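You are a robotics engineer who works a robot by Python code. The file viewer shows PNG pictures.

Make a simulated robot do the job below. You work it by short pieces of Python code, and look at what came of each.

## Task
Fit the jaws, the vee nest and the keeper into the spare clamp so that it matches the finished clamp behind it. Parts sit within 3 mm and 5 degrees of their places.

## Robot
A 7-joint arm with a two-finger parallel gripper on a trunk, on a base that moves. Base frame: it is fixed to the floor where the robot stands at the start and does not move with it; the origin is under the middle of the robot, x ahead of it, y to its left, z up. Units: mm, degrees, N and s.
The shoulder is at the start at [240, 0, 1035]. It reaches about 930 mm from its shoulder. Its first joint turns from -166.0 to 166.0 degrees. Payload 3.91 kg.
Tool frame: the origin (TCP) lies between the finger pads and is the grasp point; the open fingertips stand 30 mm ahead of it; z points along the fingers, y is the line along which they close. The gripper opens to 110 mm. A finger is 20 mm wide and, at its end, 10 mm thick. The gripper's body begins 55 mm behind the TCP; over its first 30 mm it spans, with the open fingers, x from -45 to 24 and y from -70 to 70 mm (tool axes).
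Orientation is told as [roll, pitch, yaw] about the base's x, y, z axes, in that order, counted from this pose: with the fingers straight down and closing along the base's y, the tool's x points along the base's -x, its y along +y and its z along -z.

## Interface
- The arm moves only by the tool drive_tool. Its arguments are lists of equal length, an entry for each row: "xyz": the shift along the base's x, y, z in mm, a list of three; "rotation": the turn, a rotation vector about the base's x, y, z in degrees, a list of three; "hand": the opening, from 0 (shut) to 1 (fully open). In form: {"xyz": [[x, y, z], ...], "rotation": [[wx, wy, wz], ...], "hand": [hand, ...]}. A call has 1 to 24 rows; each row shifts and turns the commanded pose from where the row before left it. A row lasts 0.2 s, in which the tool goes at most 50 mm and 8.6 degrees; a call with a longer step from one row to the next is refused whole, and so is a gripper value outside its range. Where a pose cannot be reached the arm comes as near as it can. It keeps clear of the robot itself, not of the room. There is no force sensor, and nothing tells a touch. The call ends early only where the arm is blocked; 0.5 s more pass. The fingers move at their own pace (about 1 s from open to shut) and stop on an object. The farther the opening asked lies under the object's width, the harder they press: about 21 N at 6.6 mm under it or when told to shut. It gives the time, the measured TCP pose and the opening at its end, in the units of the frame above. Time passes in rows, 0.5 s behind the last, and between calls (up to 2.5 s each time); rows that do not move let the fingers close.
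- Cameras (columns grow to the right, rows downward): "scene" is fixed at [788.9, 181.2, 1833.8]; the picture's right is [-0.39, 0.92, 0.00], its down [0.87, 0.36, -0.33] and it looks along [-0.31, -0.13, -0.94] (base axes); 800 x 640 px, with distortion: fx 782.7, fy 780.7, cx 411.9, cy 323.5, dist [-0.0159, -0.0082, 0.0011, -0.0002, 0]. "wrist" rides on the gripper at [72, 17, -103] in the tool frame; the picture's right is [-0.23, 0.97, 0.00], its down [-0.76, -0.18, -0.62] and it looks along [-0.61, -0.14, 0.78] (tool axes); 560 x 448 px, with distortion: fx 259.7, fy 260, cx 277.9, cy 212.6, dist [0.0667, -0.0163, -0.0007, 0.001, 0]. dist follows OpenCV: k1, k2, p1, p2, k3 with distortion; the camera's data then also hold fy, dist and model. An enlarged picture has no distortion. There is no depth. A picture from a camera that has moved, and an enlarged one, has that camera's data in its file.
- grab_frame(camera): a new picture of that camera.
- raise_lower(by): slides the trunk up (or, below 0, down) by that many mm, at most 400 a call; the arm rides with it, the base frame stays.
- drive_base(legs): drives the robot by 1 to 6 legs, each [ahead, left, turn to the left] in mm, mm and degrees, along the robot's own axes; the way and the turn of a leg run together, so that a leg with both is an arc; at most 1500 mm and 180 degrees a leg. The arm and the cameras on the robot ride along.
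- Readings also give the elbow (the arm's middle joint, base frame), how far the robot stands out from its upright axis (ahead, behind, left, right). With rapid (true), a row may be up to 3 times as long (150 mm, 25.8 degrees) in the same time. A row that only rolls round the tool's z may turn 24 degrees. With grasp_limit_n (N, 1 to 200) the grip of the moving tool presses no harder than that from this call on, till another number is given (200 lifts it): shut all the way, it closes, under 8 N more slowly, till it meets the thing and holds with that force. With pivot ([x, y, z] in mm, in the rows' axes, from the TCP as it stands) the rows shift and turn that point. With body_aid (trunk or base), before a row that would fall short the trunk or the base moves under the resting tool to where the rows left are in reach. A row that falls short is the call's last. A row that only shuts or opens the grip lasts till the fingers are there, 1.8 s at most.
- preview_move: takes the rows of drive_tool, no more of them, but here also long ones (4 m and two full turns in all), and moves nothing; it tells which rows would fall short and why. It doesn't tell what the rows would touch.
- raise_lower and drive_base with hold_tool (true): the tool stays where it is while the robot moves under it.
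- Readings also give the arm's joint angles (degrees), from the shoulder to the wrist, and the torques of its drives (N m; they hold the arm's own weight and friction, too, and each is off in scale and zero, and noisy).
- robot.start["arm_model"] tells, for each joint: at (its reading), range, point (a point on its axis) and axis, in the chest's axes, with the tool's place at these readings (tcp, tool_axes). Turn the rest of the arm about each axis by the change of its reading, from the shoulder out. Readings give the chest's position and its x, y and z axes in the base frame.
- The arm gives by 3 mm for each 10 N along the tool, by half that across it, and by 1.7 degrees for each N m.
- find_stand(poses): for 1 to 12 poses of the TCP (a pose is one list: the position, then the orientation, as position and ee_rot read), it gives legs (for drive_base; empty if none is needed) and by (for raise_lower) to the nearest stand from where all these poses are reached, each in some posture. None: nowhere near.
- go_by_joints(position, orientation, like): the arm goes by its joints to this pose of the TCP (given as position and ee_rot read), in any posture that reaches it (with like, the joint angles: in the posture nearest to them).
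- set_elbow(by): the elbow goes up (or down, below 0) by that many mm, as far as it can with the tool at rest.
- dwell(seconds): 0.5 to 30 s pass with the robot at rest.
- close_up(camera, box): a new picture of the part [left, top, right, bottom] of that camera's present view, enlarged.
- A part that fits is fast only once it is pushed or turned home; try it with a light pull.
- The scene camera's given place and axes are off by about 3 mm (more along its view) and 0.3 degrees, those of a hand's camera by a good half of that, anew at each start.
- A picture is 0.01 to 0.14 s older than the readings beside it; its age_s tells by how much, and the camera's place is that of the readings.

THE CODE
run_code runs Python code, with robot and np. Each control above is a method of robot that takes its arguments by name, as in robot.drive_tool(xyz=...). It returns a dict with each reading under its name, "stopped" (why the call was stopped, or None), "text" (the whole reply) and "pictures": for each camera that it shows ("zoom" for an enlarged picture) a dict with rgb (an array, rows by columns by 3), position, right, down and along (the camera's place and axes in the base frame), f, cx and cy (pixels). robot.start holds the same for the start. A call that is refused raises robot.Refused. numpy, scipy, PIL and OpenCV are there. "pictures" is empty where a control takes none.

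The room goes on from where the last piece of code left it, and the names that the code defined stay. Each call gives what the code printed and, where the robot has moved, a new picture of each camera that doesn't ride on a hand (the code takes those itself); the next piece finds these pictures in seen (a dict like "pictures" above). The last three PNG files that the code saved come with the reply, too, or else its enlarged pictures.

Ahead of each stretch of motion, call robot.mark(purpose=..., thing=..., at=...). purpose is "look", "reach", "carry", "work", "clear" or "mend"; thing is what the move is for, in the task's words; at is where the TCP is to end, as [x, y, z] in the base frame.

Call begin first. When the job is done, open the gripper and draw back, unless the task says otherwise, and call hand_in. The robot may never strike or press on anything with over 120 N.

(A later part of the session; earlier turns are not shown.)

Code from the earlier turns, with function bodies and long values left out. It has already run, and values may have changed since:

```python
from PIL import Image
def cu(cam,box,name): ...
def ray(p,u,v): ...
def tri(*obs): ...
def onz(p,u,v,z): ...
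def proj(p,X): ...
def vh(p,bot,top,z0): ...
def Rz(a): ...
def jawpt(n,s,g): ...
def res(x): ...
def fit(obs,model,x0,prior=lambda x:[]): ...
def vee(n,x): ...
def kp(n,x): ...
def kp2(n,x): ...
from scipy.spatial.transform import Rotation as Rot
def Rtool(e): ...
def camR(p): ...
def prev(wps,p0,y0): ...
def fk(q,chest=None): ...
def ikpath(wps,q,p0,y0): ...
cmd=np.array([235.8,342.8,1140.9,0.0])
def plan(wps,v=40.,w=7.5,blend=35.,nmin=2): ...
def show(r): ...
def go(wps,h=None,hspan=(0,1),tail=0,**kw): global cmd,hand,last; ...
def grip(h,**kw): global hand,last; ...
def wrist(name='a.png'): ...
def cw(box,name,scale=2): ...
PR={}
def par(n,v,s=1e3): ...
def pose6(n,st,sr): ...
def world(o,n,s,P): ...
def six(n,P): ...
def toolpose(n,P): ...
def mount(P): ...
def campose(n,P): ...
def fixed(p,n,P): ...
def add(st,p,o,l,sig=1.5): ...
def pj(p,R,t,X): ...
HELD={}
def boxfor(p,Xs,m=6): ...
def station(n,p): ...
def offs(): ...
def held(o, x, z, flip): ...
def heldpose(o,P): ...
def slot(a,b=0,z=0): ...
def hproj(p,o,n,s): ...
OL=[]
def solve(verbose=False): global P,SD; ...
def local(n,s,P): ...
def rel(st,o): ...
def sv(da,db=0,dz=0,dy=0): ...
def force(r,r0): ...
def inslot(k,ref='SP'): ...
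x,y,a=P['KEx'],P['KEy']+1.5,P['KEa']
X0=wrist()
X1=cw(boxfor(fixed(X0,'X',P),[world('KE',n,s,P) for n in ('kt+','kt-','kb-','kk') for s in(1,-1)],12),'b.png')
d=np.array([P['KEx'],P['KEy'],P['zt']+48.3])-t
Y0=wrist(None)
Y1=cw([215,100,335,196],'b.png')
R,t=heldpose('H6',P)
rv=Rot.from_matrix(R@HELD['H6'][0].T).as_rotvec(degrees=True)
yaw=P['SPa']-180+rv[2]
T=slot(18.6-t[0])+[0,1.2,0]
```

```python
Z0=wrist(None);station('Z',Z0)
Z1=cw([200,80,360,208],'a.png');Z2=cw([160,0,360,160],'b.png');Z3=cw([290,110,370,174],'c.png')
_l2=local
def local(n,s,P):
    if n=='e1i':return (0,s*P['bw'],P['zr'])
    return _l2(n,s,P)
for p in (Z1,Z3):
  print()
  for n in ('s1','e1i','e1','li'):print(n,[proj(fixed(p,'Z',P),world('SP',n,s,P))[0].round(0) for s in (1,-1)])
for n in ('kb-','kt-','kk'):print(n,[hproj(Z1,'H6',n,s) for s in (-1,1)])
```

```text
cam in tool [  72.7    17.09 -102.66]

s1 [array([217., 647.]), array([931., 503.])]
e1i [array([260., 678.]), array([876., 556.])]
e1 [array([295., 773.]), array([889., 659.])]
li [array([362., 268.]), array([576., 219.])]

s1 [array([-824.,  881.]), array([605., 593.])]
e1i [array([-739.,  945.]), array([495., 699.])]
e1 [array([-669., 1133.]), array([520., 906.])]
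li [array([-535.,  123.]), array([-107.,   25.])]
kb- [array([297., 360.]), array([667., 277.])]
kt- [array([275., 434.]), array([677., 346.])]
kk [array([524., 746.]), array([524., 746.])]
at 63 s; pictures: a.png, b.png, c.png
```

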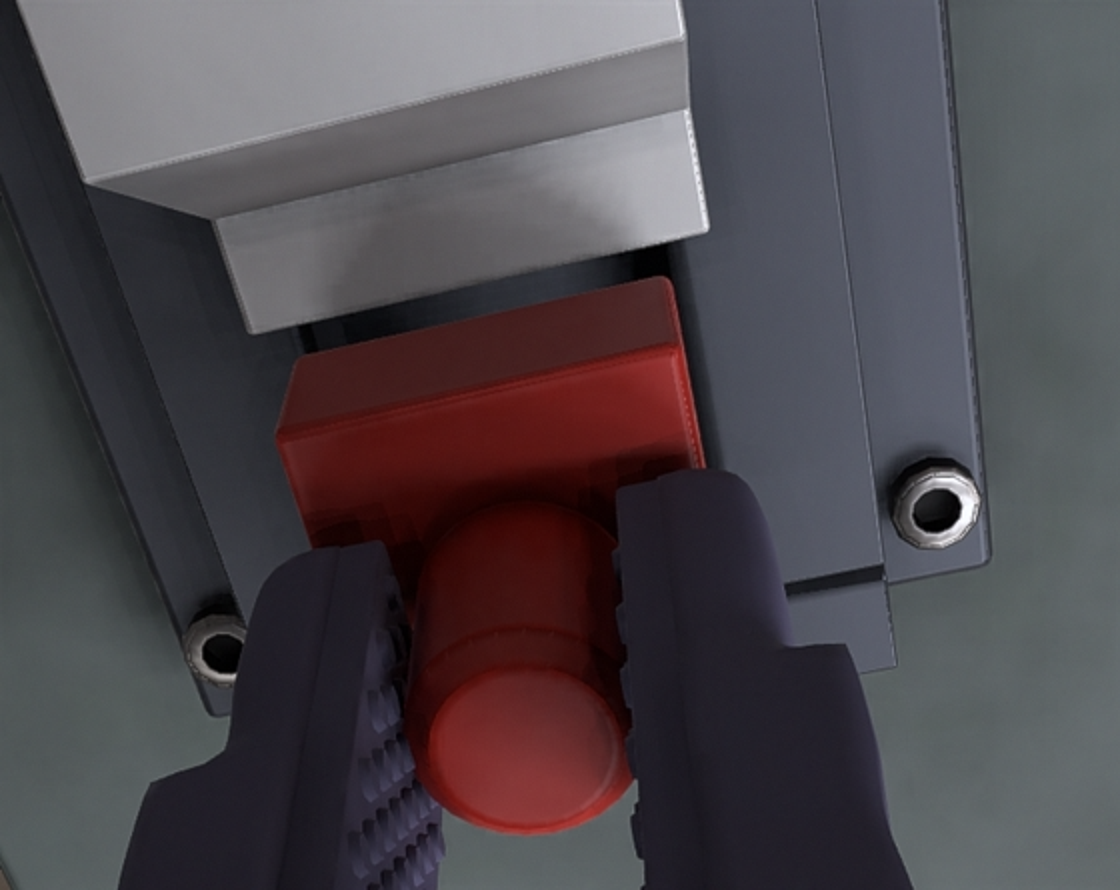

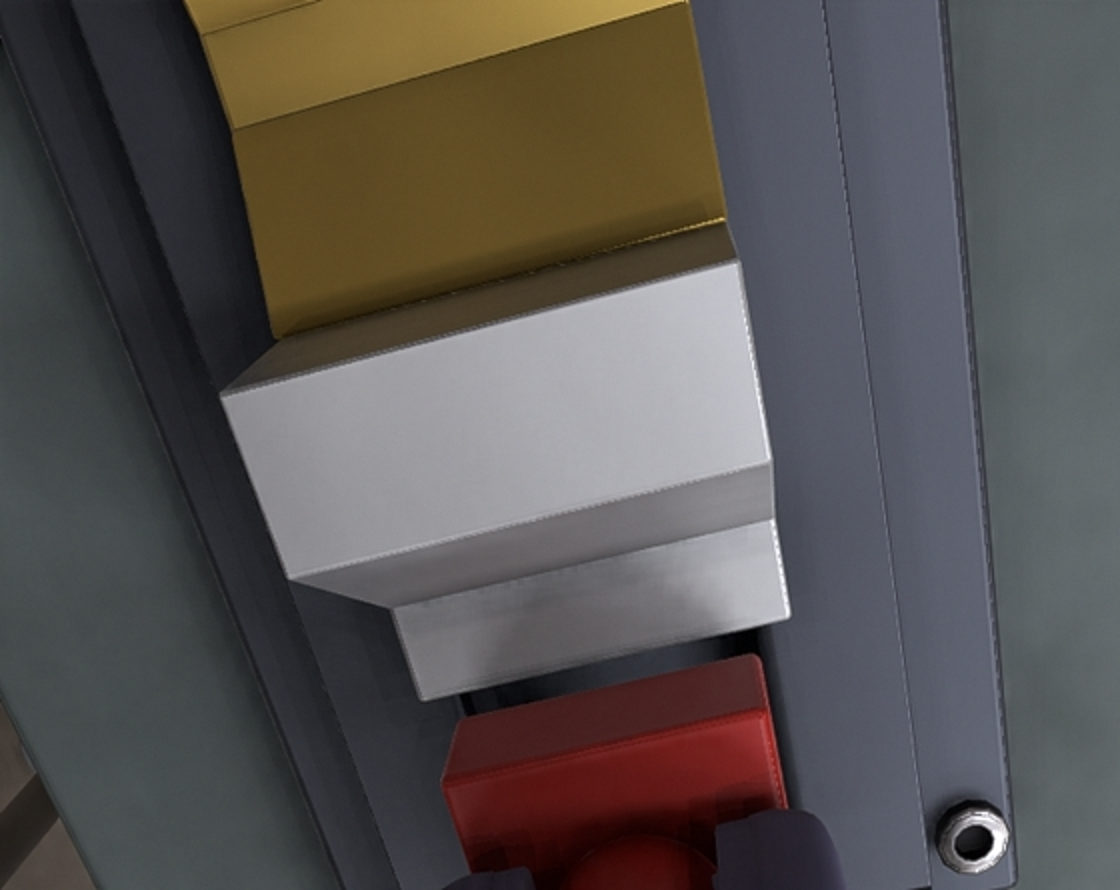

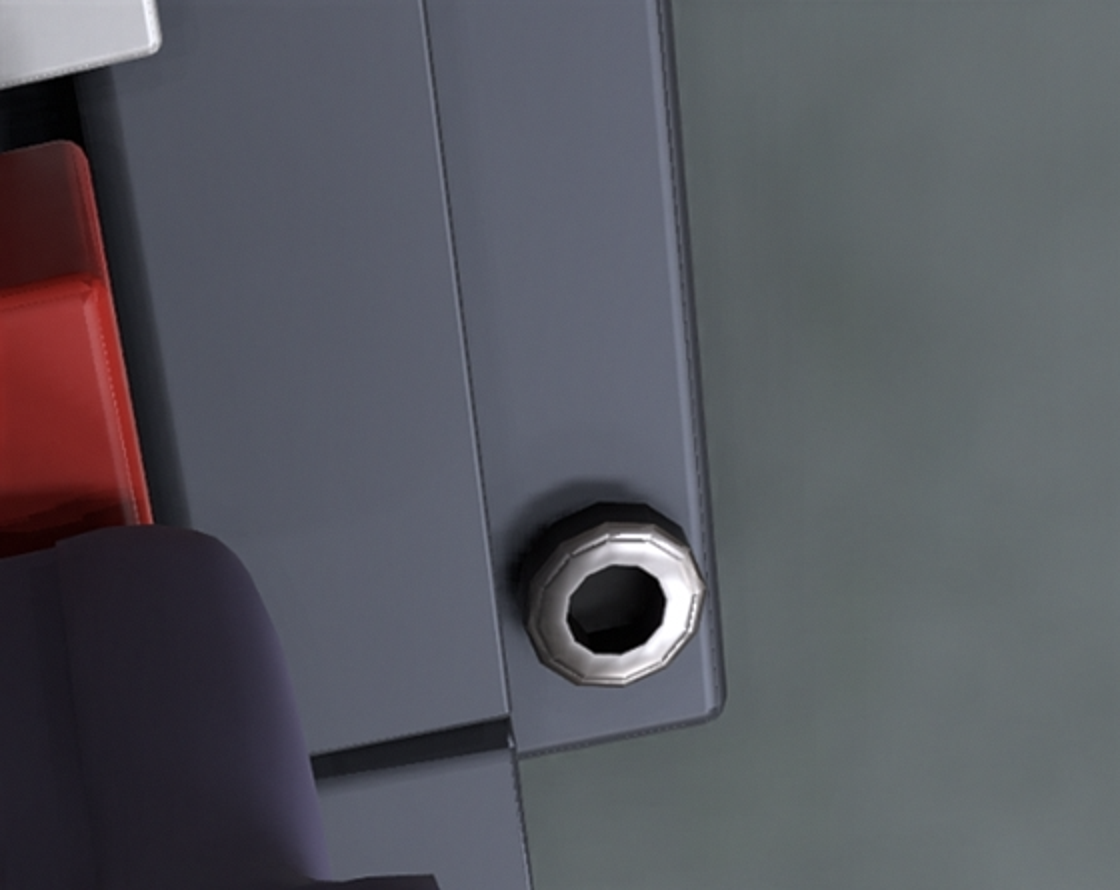

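```python
add('Z',Z3,'SP',[('s1',-1,616,609),('e1i',-1,509,714)],2)
add('Z',Z1,'SP',[('s1',1,222,655),('e1',-1,898,666)],2)
for i,v in enumerate(list(slot(56.6)[:2])+[P['SPa']+180]):par('I3'+'xya'[i],v,50)
add('Z',Z1,'I3',[('so',-1,252,336),('so',1,710,232),('si',-1,215,219),('si',1,690,109),('tb',-1,84,183),('tb',1,685,38)],2)
add('Z',Z2,'I3',[('tf',-1,220,395),('tf',1,739,261)],2)
add('Z',Z2,'I2',[('vt-',1,274,339),('vt-',-1,727,219),('vv-',1,233,130),('vv+',1,202,35)],2)
for a in [('ro1','ro2',-1,822,0),('ro1','ro2',-1,929,880),('ro1','ro2',1,74,0),('ro1','ro2',1,396,885)]:OL.append(('Z',Z2,'SP')+a+(2.5,))
add('Z',Z1,'H6',[('kb-',-1,297,358),('kb-',1,668,275),('kt-',-1,275,434),('kt-',1,679,345),('kk',0,524,746)],2.5)
solve();lZ=rel('Z','H6');R,t=toolpose('Z',P);print(t-cmd[:3],Rot.from_matrix(R@Rtool([0,0,cmd[3]]).T).as_rotvec(degrees=True))
R,t=heldpose('H6',P);print(t,Rot.from_matrix(R@HELD['H6'][0].T).as_rotvec(degrees=True))
for k in ('I1','I2','I3'):inslot(k)
inslot('FK','FI');print({k:round(float(P[k]),2) for k in 'KL KW KH KK lp L zr e'.split()})
```

```text
rms 0.67 bad [('sc', 'SP', 'e2i', -1, array([-3.2, -0.2])), ('Q', 'H4', 'fo-', -1, array([3.2, 0.6]))] lines [-0.3 -1.3 -0.5  0.9 -0.3  0.1  0.7 -0.4 -0.6 -0.9 -0.2  0.6  0.5  0.
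  0.1 -0.4 -0.7 -0.6 -0.2 -0.1  0.4 -0.4 -0.6 -1.6  0.3  0.9  0.7 -0.2
 -0.5 -0.5 -0.2  0.7 -0.4  0.1 -0.8 -0.3 -0.3 -0.2 -0.7 -1.6 -0.2  0.1
 -0.5 -0.8 -0.4 -0.4  0.9 -0.9]
part in slot frame [19.   -0.52 43.23] rot [-0.05  0.4   0.14]
[ 0.59 -0.95 -2.  ] [0.11 0.2  0.19]
[ 0.33  0.11 48.08] [-0.24 -0.53  0.26]
I1 [128.35  -0.53   0.  ] 0.01875638259220125 14.033996814274863
I2 [92.55 -0.49  0.  ] -0.06403168263736347 14.033996814274863
I3 [56.53 -0.52  0.  ] 180.0247210636054 14.033996814274863
FK [18.62 -0.05  0.  ] 0.13636508024826632 14.033996814274863
{'KL': 36.37, 'KW': 31.46, 'KH': 15.31, 'KK': 37.44, 'lp': 37.95, 'L': 35.47, 'zr': 29.28, 'e': 11.93}
at 63 s; pictures: none, as the robot has not moved
```

```python
rZ=last;go([sv(-.3,.6,-2.5,-.14),sv(-.3,.6,-11.8,-.14)],v=6,blend=1.5);print(force(last,rZ))
AA0=wrist(None);station('AA',AA0)
AA1=cw([200,80,360,208],'a.png');AA2=cw([160,0,360,160],'b.png');AA3=cw([290,120,370,184],'c.png')
for p in (AA1,AA3):
  print()
  for n in ('s1','e1i','e1'):print(n,[proj(fixed(p,'AA',P),world('SP',n,s,P))[0].round(0) for s in (1,-1)])
```

```text
{'stopped': None, 't': 64.5, 'position': [587.6, 110.7, 931.5], 'ee_rot': [-0.3, 0.1, -85.9], 'width': 16.6, 'elbow': [489.6, -240.1, 1139.4], 'joint angles': [49.5, 106.4, -80.0, 128.0, -70.9, 87.5, -14.6], 'joint torques': [0.67, 11.96, 9.16, -3.68, -0.04, 0.07, 0.02], 'chest position': [139.8, -0.1, 1034.2]} cmd [586.23 110.1  933.2  -86.22]
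[-0.45 -0.31  0.62]
cam in tool [  71.95   16.43 -103.36]

s1 [array([209., 707.]), array([954., 561.])]
e1i [array([252., 744.]), array([897., 620.])]
e1 [array([289., 840.]), array([910., 725.])]

s1 [array([-838.,  864.]), array([649., 573.])]
e1i [array([-751.,  937.]), array([536., 689.])]
e1 [array([-678., 1129.]), array([561., 900.])]
at 65 s; pictures: scene, a.png, b.png, c.png
```

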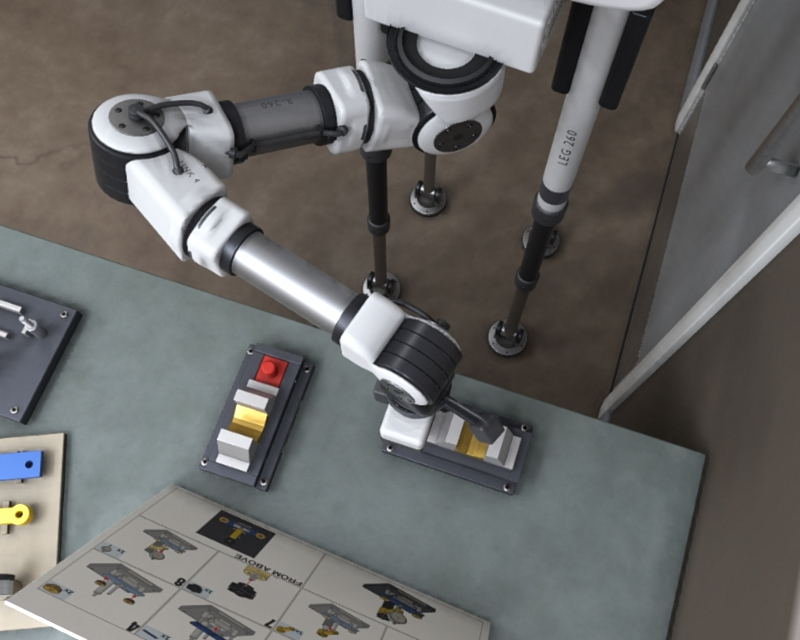

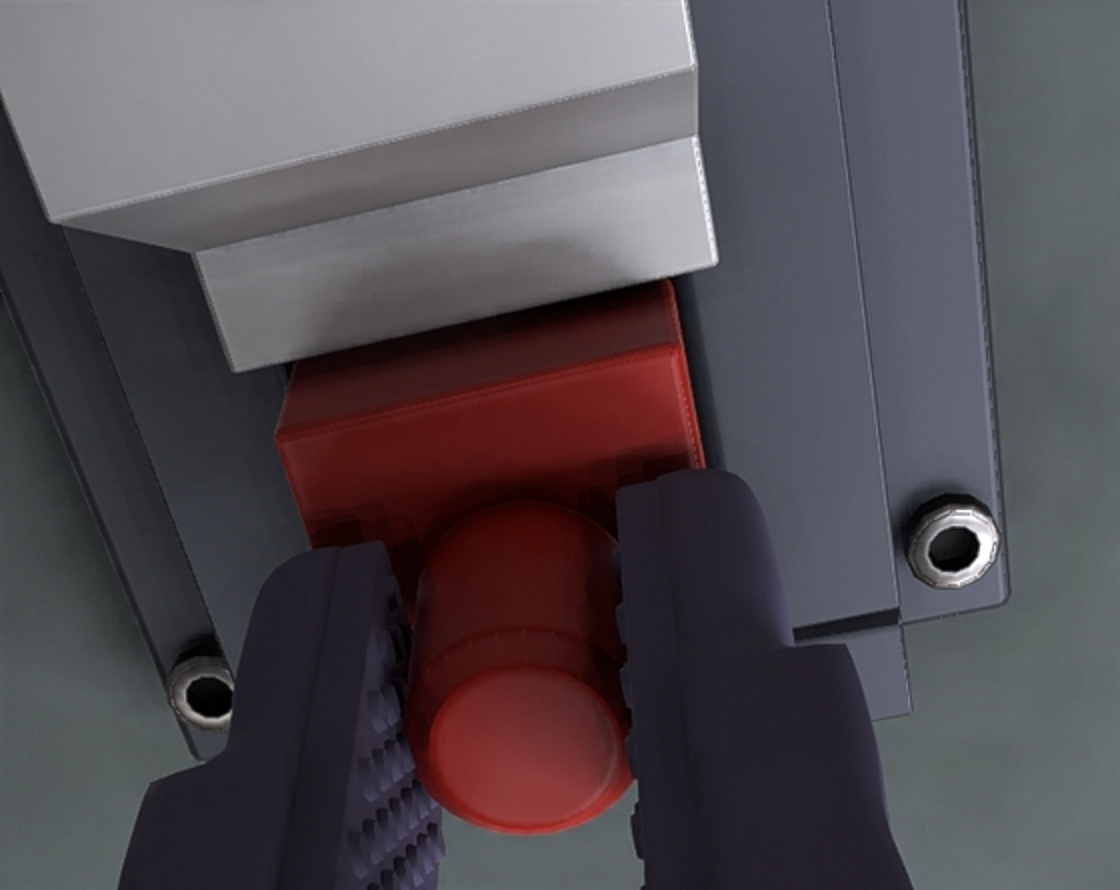

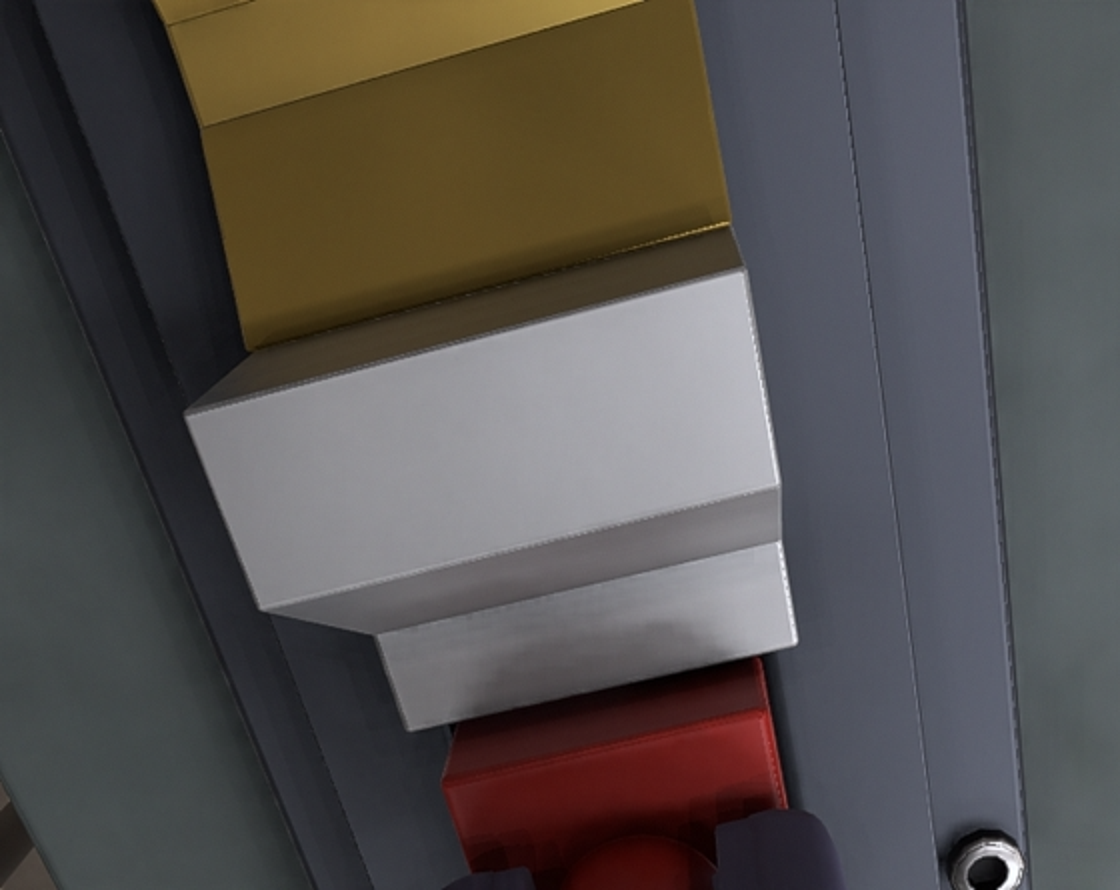

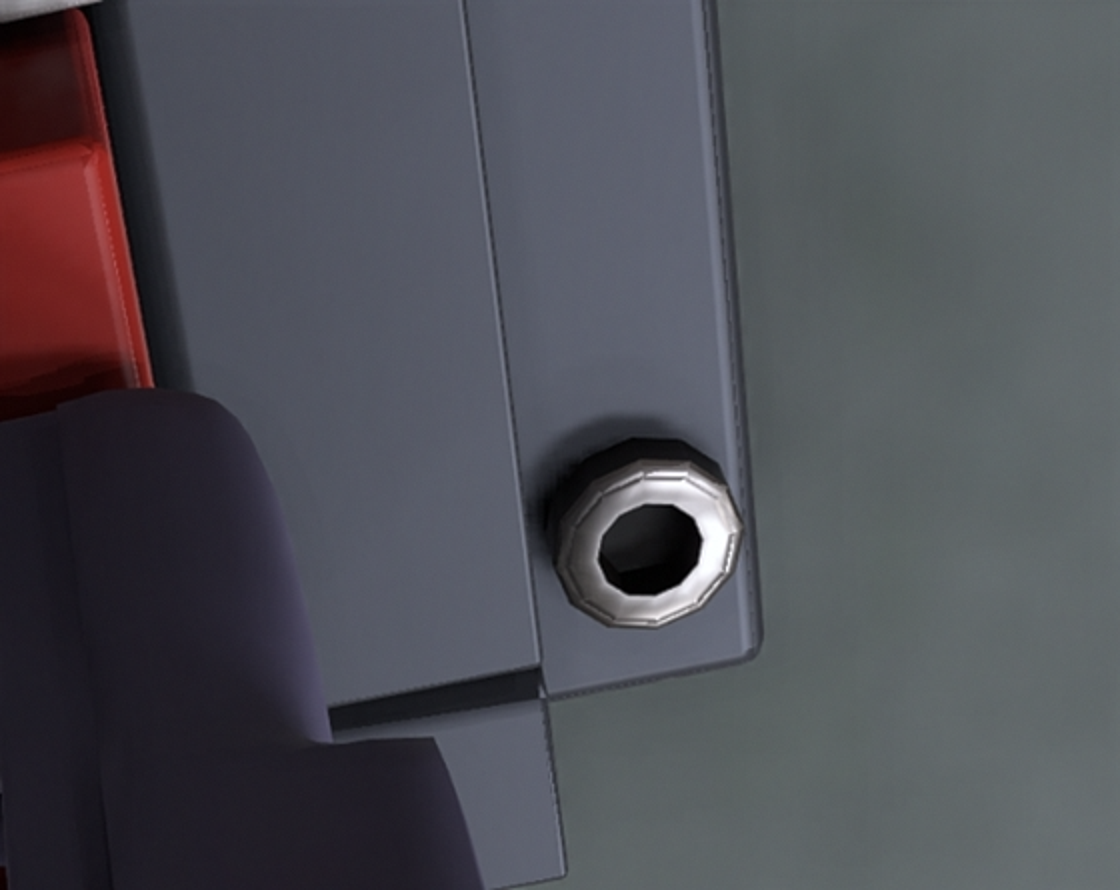

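```python
add('AA',AA3,'SP',[('s1',-1,650,549),('e1i',-1,540,663),('e1',-1,567,877)],2)
add('AA',AA1,'SP',[('s1',1,209,696)],2)
add('AA',AA1,'I3',[('so',-1,233,374),('so',1,719,264),('si',-1,193,252),('si',1,698,136),('tb',-1,51,222),('tb',1,696,65)],2)
add('AA',AA2,'I3',[('tf',-1,184,412),('tf',1,746,268)],2)
add('AA',AA2,'I2',[('vt-',1,247,351),('vt-',-1,731,223),('vv-',1,202,129),('vv+',1,169,27)],2)
for a in [('ro1','ro2',-1,834,0),('ro1','ro2',-1,940,880),('ro1','ro2',1,35,0),('ro1','ro2',1,375,885)]:OL.append(('AA',AA2,'SP')+a+(2.5,))
solve();lA=rel('AA','H6');print(toolpose('AA',P)[1]-cmd[:3]);rel('Z','H6');inslot('I3')
```

```text
rms 0.67 bad [('sc', 'SP', 'e2i', -1, array([-3.3, -0.2])), ('Q', 'H4', 'fo-', -1, array([3.2, 0.6]))] lines [-0.3 -1.3 -0.5  0.9 -0.3  0.1  0.7 -0.4 -0.7 -0.9 -0.2  0.6  0.5 -0.
  0.1 -0.4 -0.7 -0.6 -0.2 -0.1  0.4 -0.4 -0.6 -1.6  0.3  0.9  0.7 -0.2
 -0.5 -0.5 -0.2  0.7 -0.4  0.1 -0.8 -0.3 -0.3 -0.2 -0.7 -1.5 -0.2  0.1
 -0.5 -0.7 -0.4 -0.4  1.  -0.9 -0.5  0.4  0.   1. ]
part in slot frame [18.32 -0.38 33.21] rot [-0.06  0.35  0.14]
[ 1.1  -1.23 -0.27]
part in slot frame [18.97 -0.51 43.2 ] rot [-0.05  0.42  0.15]
I3 [56.53 -0.52  0.  ] 180.01754600669585 14.057707727538157
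at 65 s; pictures: none, as the robot has not moved
```

```python
go([sv(.45,.4,-1.5),sv(.45,.4,-8)],v=3.5,blend=.7);F=force(last,rZ);print(F)
if F[2]<5:
    go([sv(0,0,-11.5)],v=5);print(force(last,rZ))
BB0=wrist(None);station('BB',BB0)
BB1=cw([200,90,370,226],'a.png');BB3=cw([295,130,375,194],'c.png')
for p in (BB1,BB3):
  print()
  for n in ('s1','e1i','e1'):print(n,[proj(fixed(p,'BB',P),world('SP',n,s,P))[0].round(0) for s in (1,-1)])
for n in ('kt-','kk'):print(n,[hproj(BB1,'H6',n,s) for s in (-1,1)])
```

```text
{'stopped': None, 't': 65.7, 'position': [587.3, 109.5, 923.6], 'ee_rot': [-0.2, 0.0, -85.9], 'width': 16.6, 'elbow': [489.7, -239.1, 1140.9], 'joint angles': [49.4, 106.0, -81.1, 128.5, -71.9, 86.9, -14.2], 'joint torques': [0.22, 12.15, 9.17, -2.94, 0.1, -0.19, 0.02], 'chest position': [139.7, -0.2, 1034.2]} cmd [585.8  110.52 925.2  -86.22]
[ 1.   -0.94  0.38]
{'stopped': None, 't': 66.9, 'position': [587.1, 110.4, 912.3], 'ee_rot': [0.0, 0.2, -86.0], 'width': 16.6, 'elbow': [492.5, -238.5, 1134.8], 'joint angles': [49.5, 105.3, -82.5, 129.2, -73.5, 85.8, -13.9], 'joint torques': [1.14, 11.24, 8.91, -2.11, 0.45, 0.23, -0.01], 'chest position': [139.8, -0.1, 1034.2]} cmd [585.8  110.52 913.7  -86.22]
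[3.03 0.77 0.79]
cam in tool [  72.51   14.77 -104.15]

s1 [array([182., 697.]), array([945., 549.])]
e1i [array([226., 741.]), array([891., 615.])]
e1 [array([264., 835.]), array([902., 720.])]

s1 [array([-938.,  926.]), array([677., 615.])]
e1i [array([-845., 1020.]), array([562., 754.])]
e1 [array([-763., 1219.]), array([586., 976.])]
kt- [array([259., 343.]), array([638., 260.])]
kk [array([494., 638.]), array([494., 638.])]
at 67 s; pictures: scene, a.png, c.png
```

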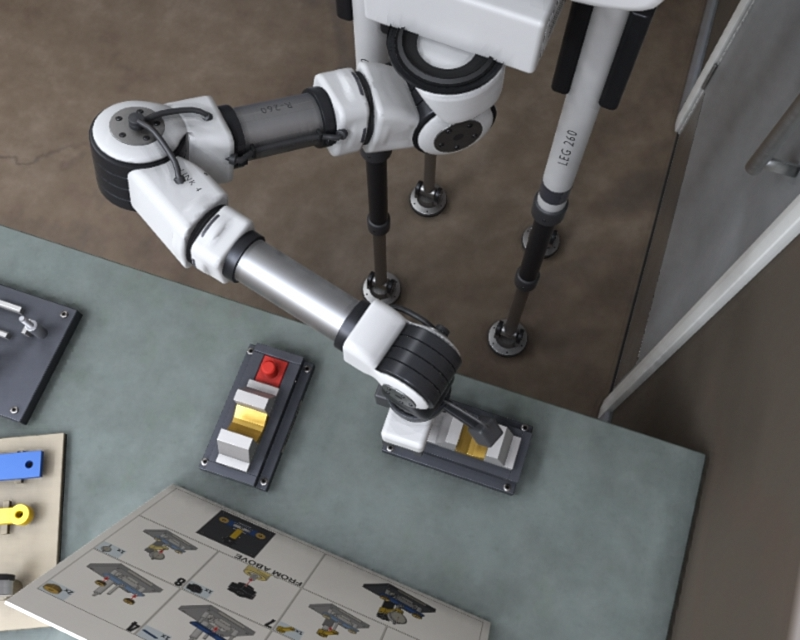

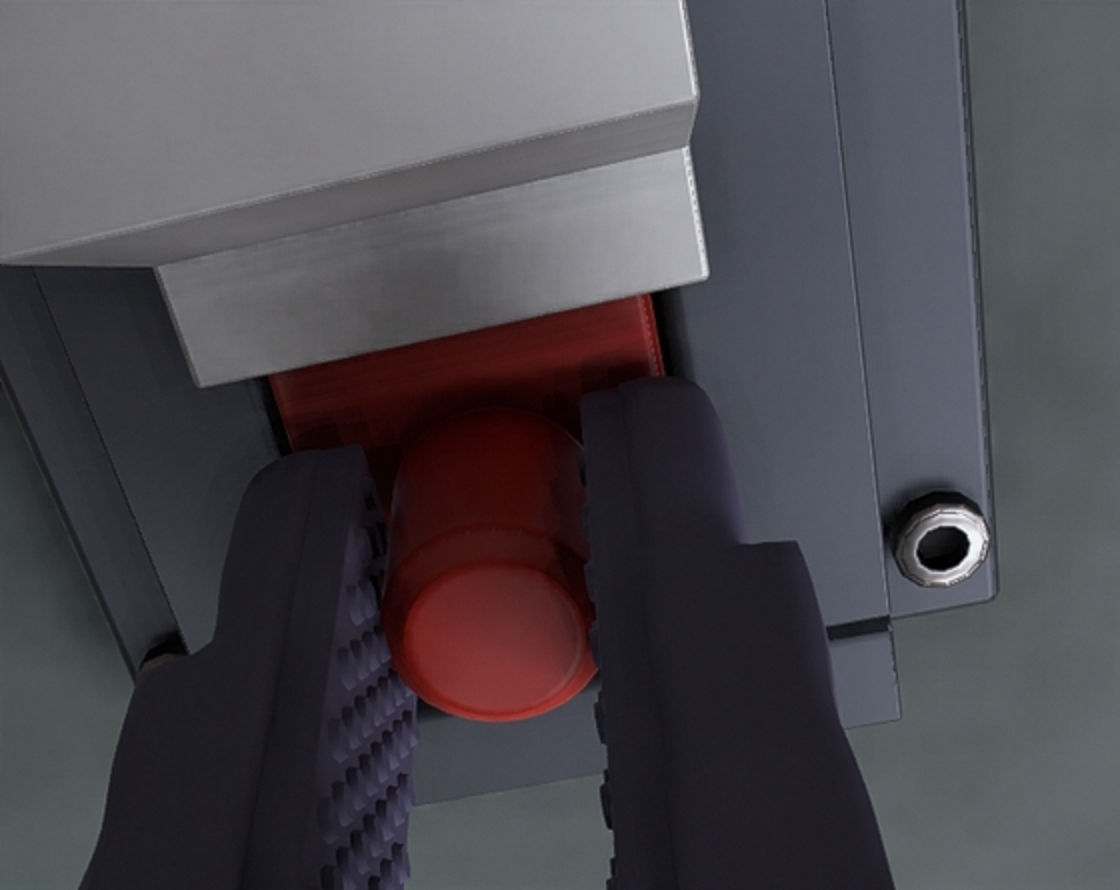

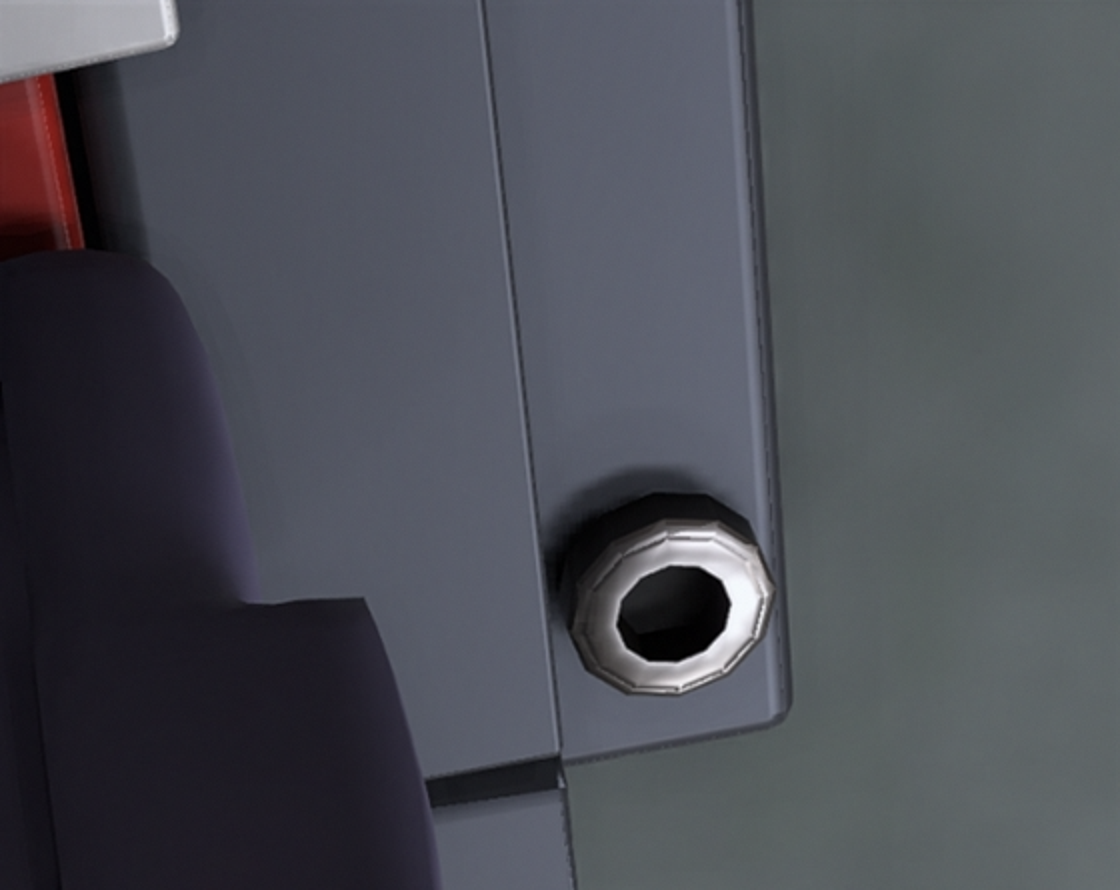

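```python
add('BB',BB3,'SP',[('s1',-1,674,613),('e1i',-1,560,751)],2)
add('BB',BB1,'SP',[('e1',-1,901,718)],2)
add('BB',BB1,'I3',[('so',-1,199,388),('so',1,711,277),('si',-1,155,266),('si',1,690,147),('tb',1,698,97)],2)
for a in [('ro1','ro2',-1,825,0),('ro1','ro2',1,35,270),('ro1','ro2',1,187,650)]:OL.append(('BB',BB1,'SP')+a+(2.5,))
solve();lB=rel('BB','H6');print(toolpose('BB',P)[1]-cmd[:3],P['zin']);inslot('I3')
```

```text
rms 0.67 bad [('sc', 'SP', 'e2i', -1, array([-3.3, -0.2])), ('Q', 'H4', 'fo-', -1, array([3.2, 0.6]))] lines [-0.3 -1.3 -0.5  0.9 -0.3  0.1  0.7 -0.4 -0.7 -0.9 -0.2  0.6  0.5 -0.
  0.1 -0.4 -0.7 -0.6 -0.2 -0.1  0.4 -0.4 -0.6 -1.6  0.3  0.9  0.6 -0.2
 -0.5 -0.5 -0.2  0.7 -0.4  0.1 -0.8 -0.3 -0.3 -0.2 -0.7 -1.5 -0.2  0.1
 -0.5 -0.7 -0.5 -0.4  1.  -0.9 -0.5  0.4  0.1  1.   0.2  0.5 -0.5]
part in slot frame [18.93  0.42 13.8 ] rot [-0.24  0.28  0.11]
[ 0.53 -1.16 -0.19] 14.051951903386996
I3 [56.55 -0.52  0.  ] 180.01395840512896 14.051951903386996
at 67 s; pictures: none, as the robot has not moved
```

```python
robot.mark(purpose='work',thing='keeper',at=[586,110,912])
go([sv(0,0,-3.5)],v=3);print(force(last,rZ))
CC1=cw([200,90,370,226],'a.png');CC3=cw([295,130,375,194],'c.png')
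```

```text
{'stopped': None, 't': 67.5, 'position': [587.2, 110.4, 912.2], 'ee_rot': [-0.1, 0.1, -86.0], 'width': 16.6, 'elbow': [492.5, -238.5, 1134.8], 'joint angles': [49.3, 105.3, -82.7, 129.1, -73.5, 85.9, -13.9], 'joint torques': [0.48, 10.07, 5.89, -2.07, 0.03, -0.1, -0.03], 'chest position': [139.4, -0.2, 1034.4]} cmd [585.8  110.52 910.2  -86.22]
[ 0.48 -0.97 11.34]
at 68 s; pictures: scene, a.png, c.png
```

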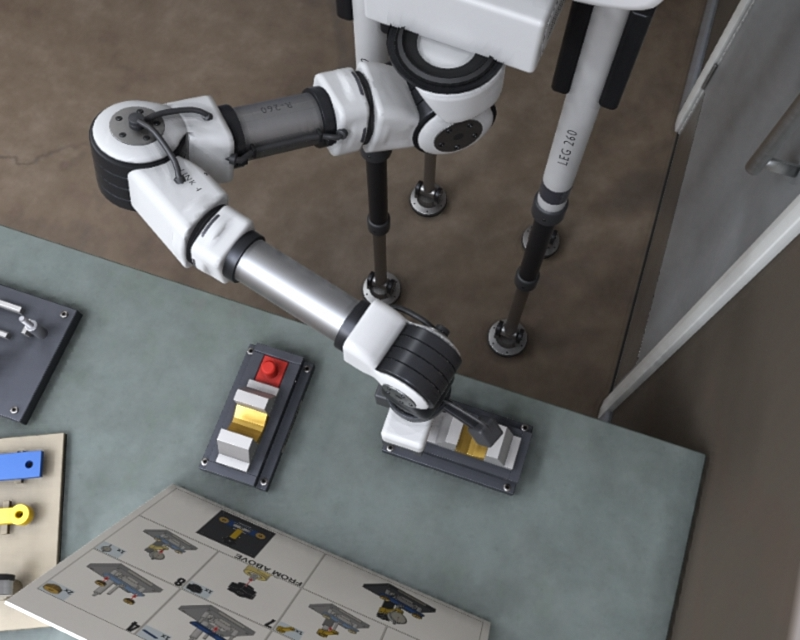

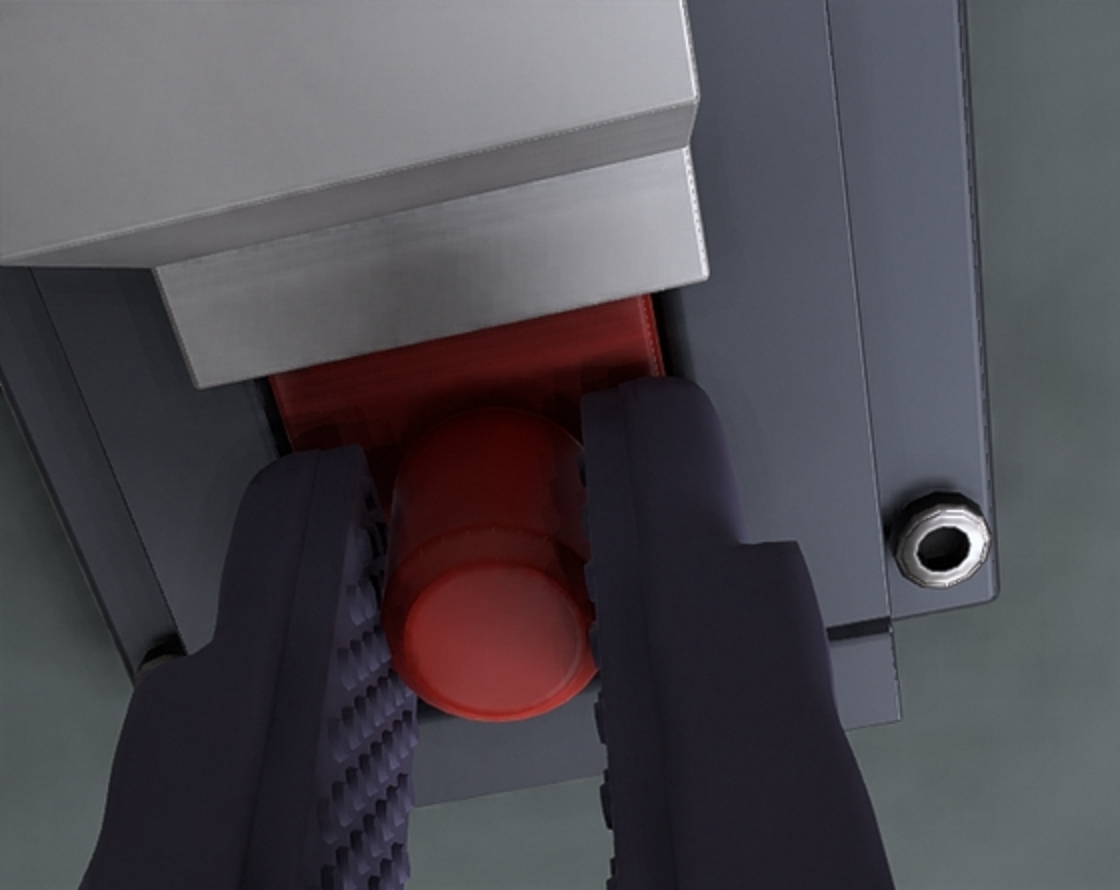

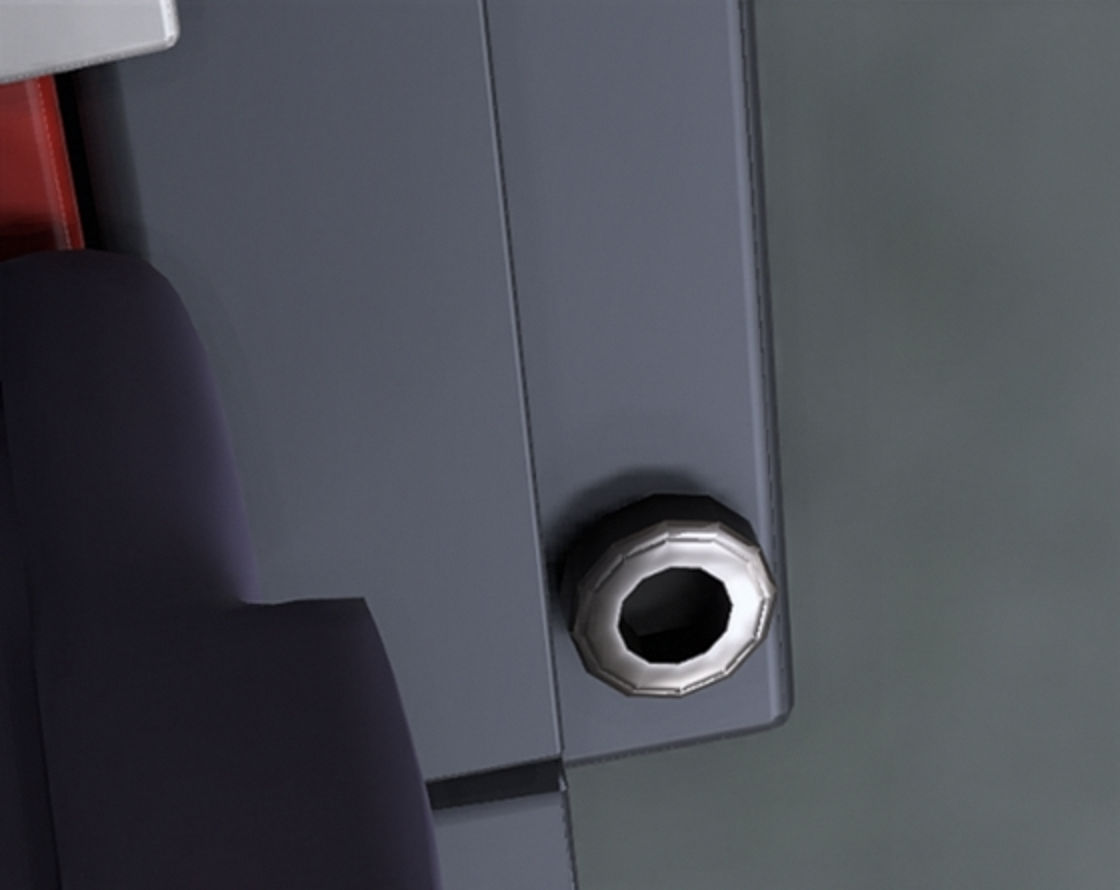

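```python
print(prev([[cmd[0],cmd[1],985,cmd[3]],[530,110,1030,cmd[3]]],cmd[:3],cmd[3]))
robot.mark(purpose='clear',thing='keeper',at=[530,110,1030])
last=robot.drive_tool(xyz=[[0,0,3.8],[0,0,0]],rotation=[[0,0,0]]*2,hand=[0,0.36]);cmd=cmd+[0,0,3.8,0];hand=.36;show(last)
assert last['width']>30
go([[cmd[0],cmd[1],1000,cmd[3]],[530,110,1030,cmd[3]]],blend=35,h=1.0,hspan=(.3,1),v=30)
zf=cu('scene',[380,380,540,508],'a.png');zg=cu('scene',[180,335,340,500],'b.png')
DD0=wrist('c.png')
```

```text
every row is in reach
{'stopped': None, 't': 68.4, 'position': [585.9, 110.3, 912.6], 'ee_rot': [-0.1, 0.1, -86.0], 'width': 40.0, 'elbow': [490.0, -239.4, 1133.5], 'joint angles': [49.2, 105.3, -82.6, 129.1, -73.4, 85.9, -13.8], 'joint torques': [1.06, 11.44, 9.07, -3.11, 0.02, 0.07, -0.04], 'chest position': [139.7, -0.1, 1034.2]} cmd [585.8  110.52 914.   -86.22]
{'stopped': None, 't': 70.4, 'position': [530.7, 111.3, 1028.2], 'ee_rot': [0.2, 0.3, -86.3], 'width': 110.1, 'elbow': [460.7, -241.0, 1186.6], 'joint angles': [53.4, 112.7, -63.0, 130.0, -55.7, 94.0, -10.2], 'joint torques': [0.53, 10.32, 7.47, -5.35, 0.1, 0.17, -0.08], 'chest position': [139.7, -0.1, 1034.2]} cmd [ 530.    110.   1030.    -86.22]
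a.png (640, 800, 3) {'position': array([ 788.9,  181.2, 1833.8]), 'right': array([-0.39,  0.92,  0.  ]), 'down': array([ 0.87,  0.36, -0.33]), 'along': array([-0.31, -0.13, -0.94]), 'f': 3898.4, 'cx': 160.1, 'cy': -282.1, 'age_s': 0.114}
b.png (640, 800, 3) {'position': array([ 788.9,  181.2, 1833.8]), 'right': array([-0.39,  0.92,  0.  ]), 'down': array([ 0.87,  0.36, -0.33]), 'along': array([-0.31, -0.13, -0.94]), 'f': 3023.4, 'cx': 987.4, 'cy': -44.6, 'age_s': 0.114}
cam in tool [  71.01   15.54 -103.78]
at 70 s; pictures: scene, a.png, b.png, c.png
```

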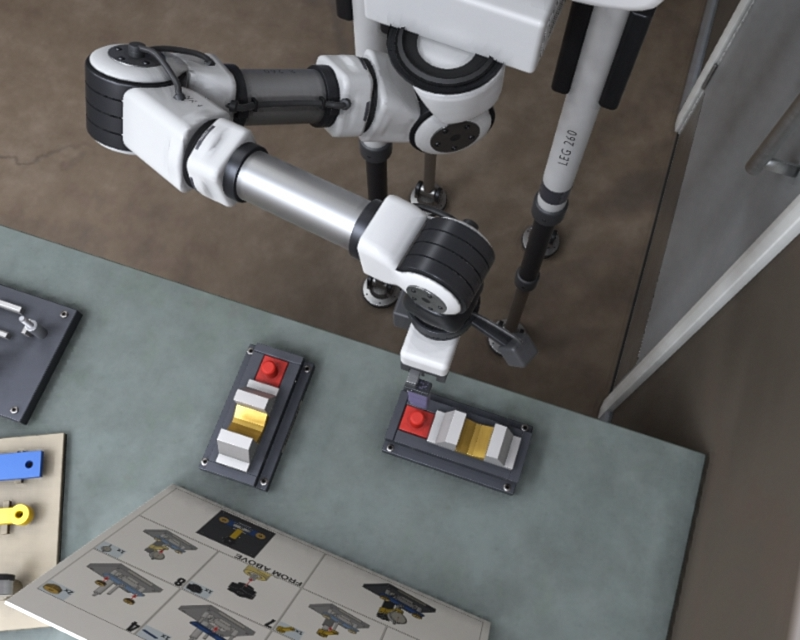

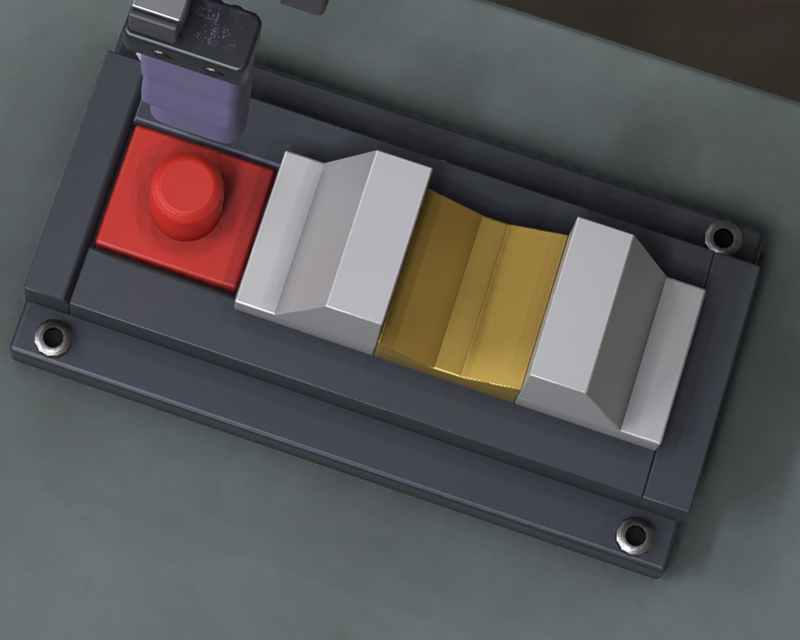

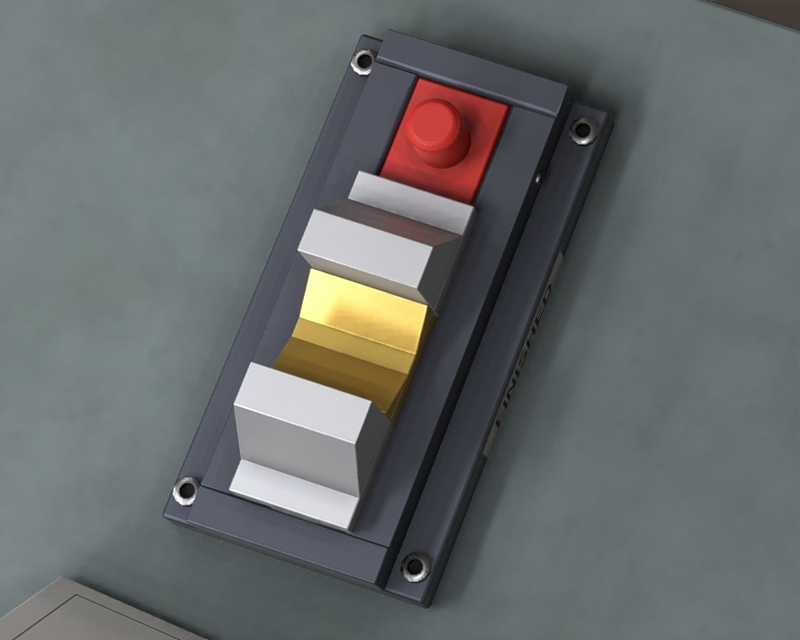

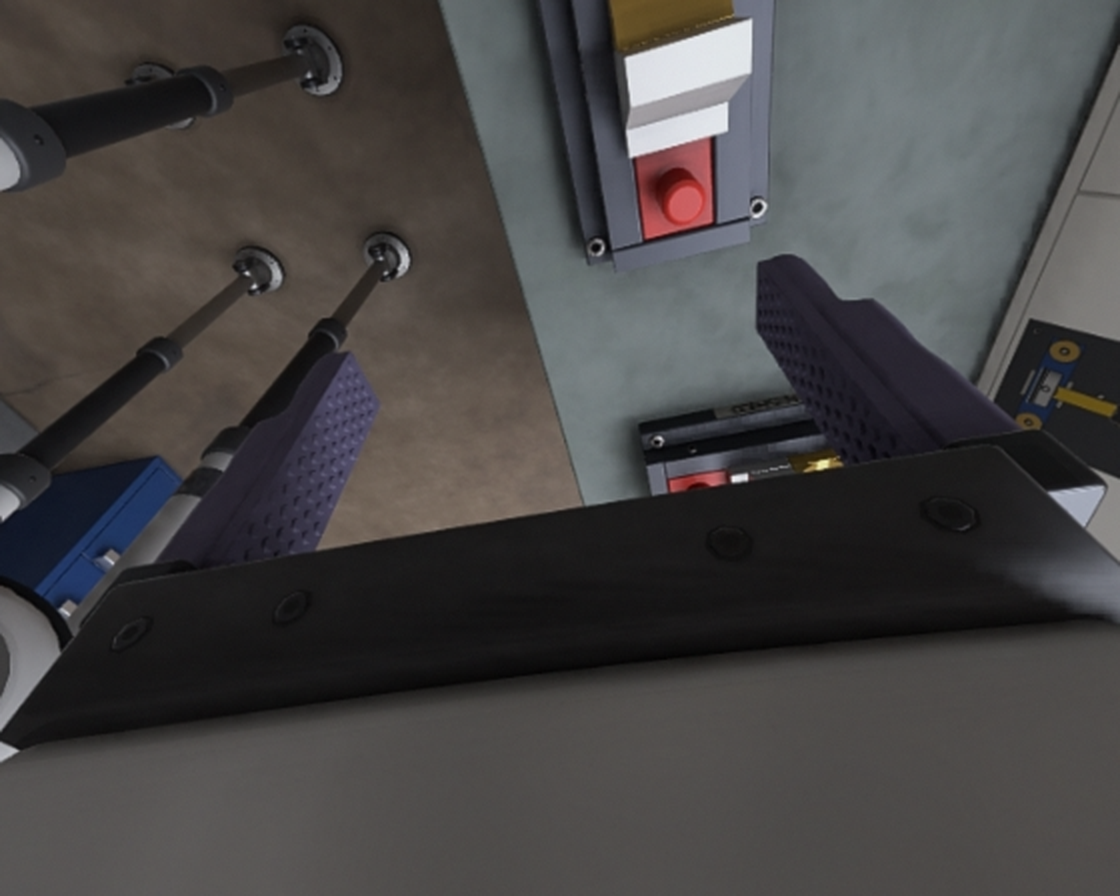

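```python
station('DD',DD0)
DD1=cw([275,55,395,151],'a.png')
for i,v in enumerate(list(slot(18.8)[:2])+[P['SPa']]):par('I4'+'xya'[i],v,50);P['I4'+'xya'[i]]=v
def wi(o,n,s):return Rz(P[o+'a'])@np.array(local(n,s,P))+[P[o+'x'],P[o+'y'],P['zt']+P['zin']]
from PIL import ImageDraw
im=Image.fromarray(zf['rgb']).resize((1600,1280),Image.BICUBIC);dr=ImageDraw.Draw(im);q=fixed(zf,'sc',P)
for src,ns in (('FK',('kt+','kt-','kk')),('FN',('tf','tb','so','si')),('FF',('tf','tb','so','si'))):
    for n in ns:
        for s in (1,-1):
            l=Rz(-P['FIa'])@(wi(src,n,s)-[P['FIx'],P['FIy'],P['zt']]);u,v=proj(q,slot(*l))[0]*2+.5
            dr.ellipse([u-5,v-5,u+5,v+5],outline=(0,255,0),width=2)
im.save('b.png')
for k in ('I1','I2','I3'):inslot(k)
for k in ('FF','FN','FK'):inslot(k,'FI')
```

```text
I1 [128.29  -0.53   0.  ] 0.02315737726145528 14.051951903386996
I2 [92.49 -0.49  0.  ] -0.05285860818069921 14.051951903386996
I3 [56.55 -0.52  0.  ] 180.01395840512896 14.051951903386996
FF [128.13  -0.14   0.  ] 0.23743772641153438 14.051951903386996
FN [55.82 -0.04  0.  ] 180.18440873505222 14.051951903386996
FK [18.6  -0.04  0.  ] 0.13591315656542147 14.051951903386996
at 70 s; pictures: a.png, b.png
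```

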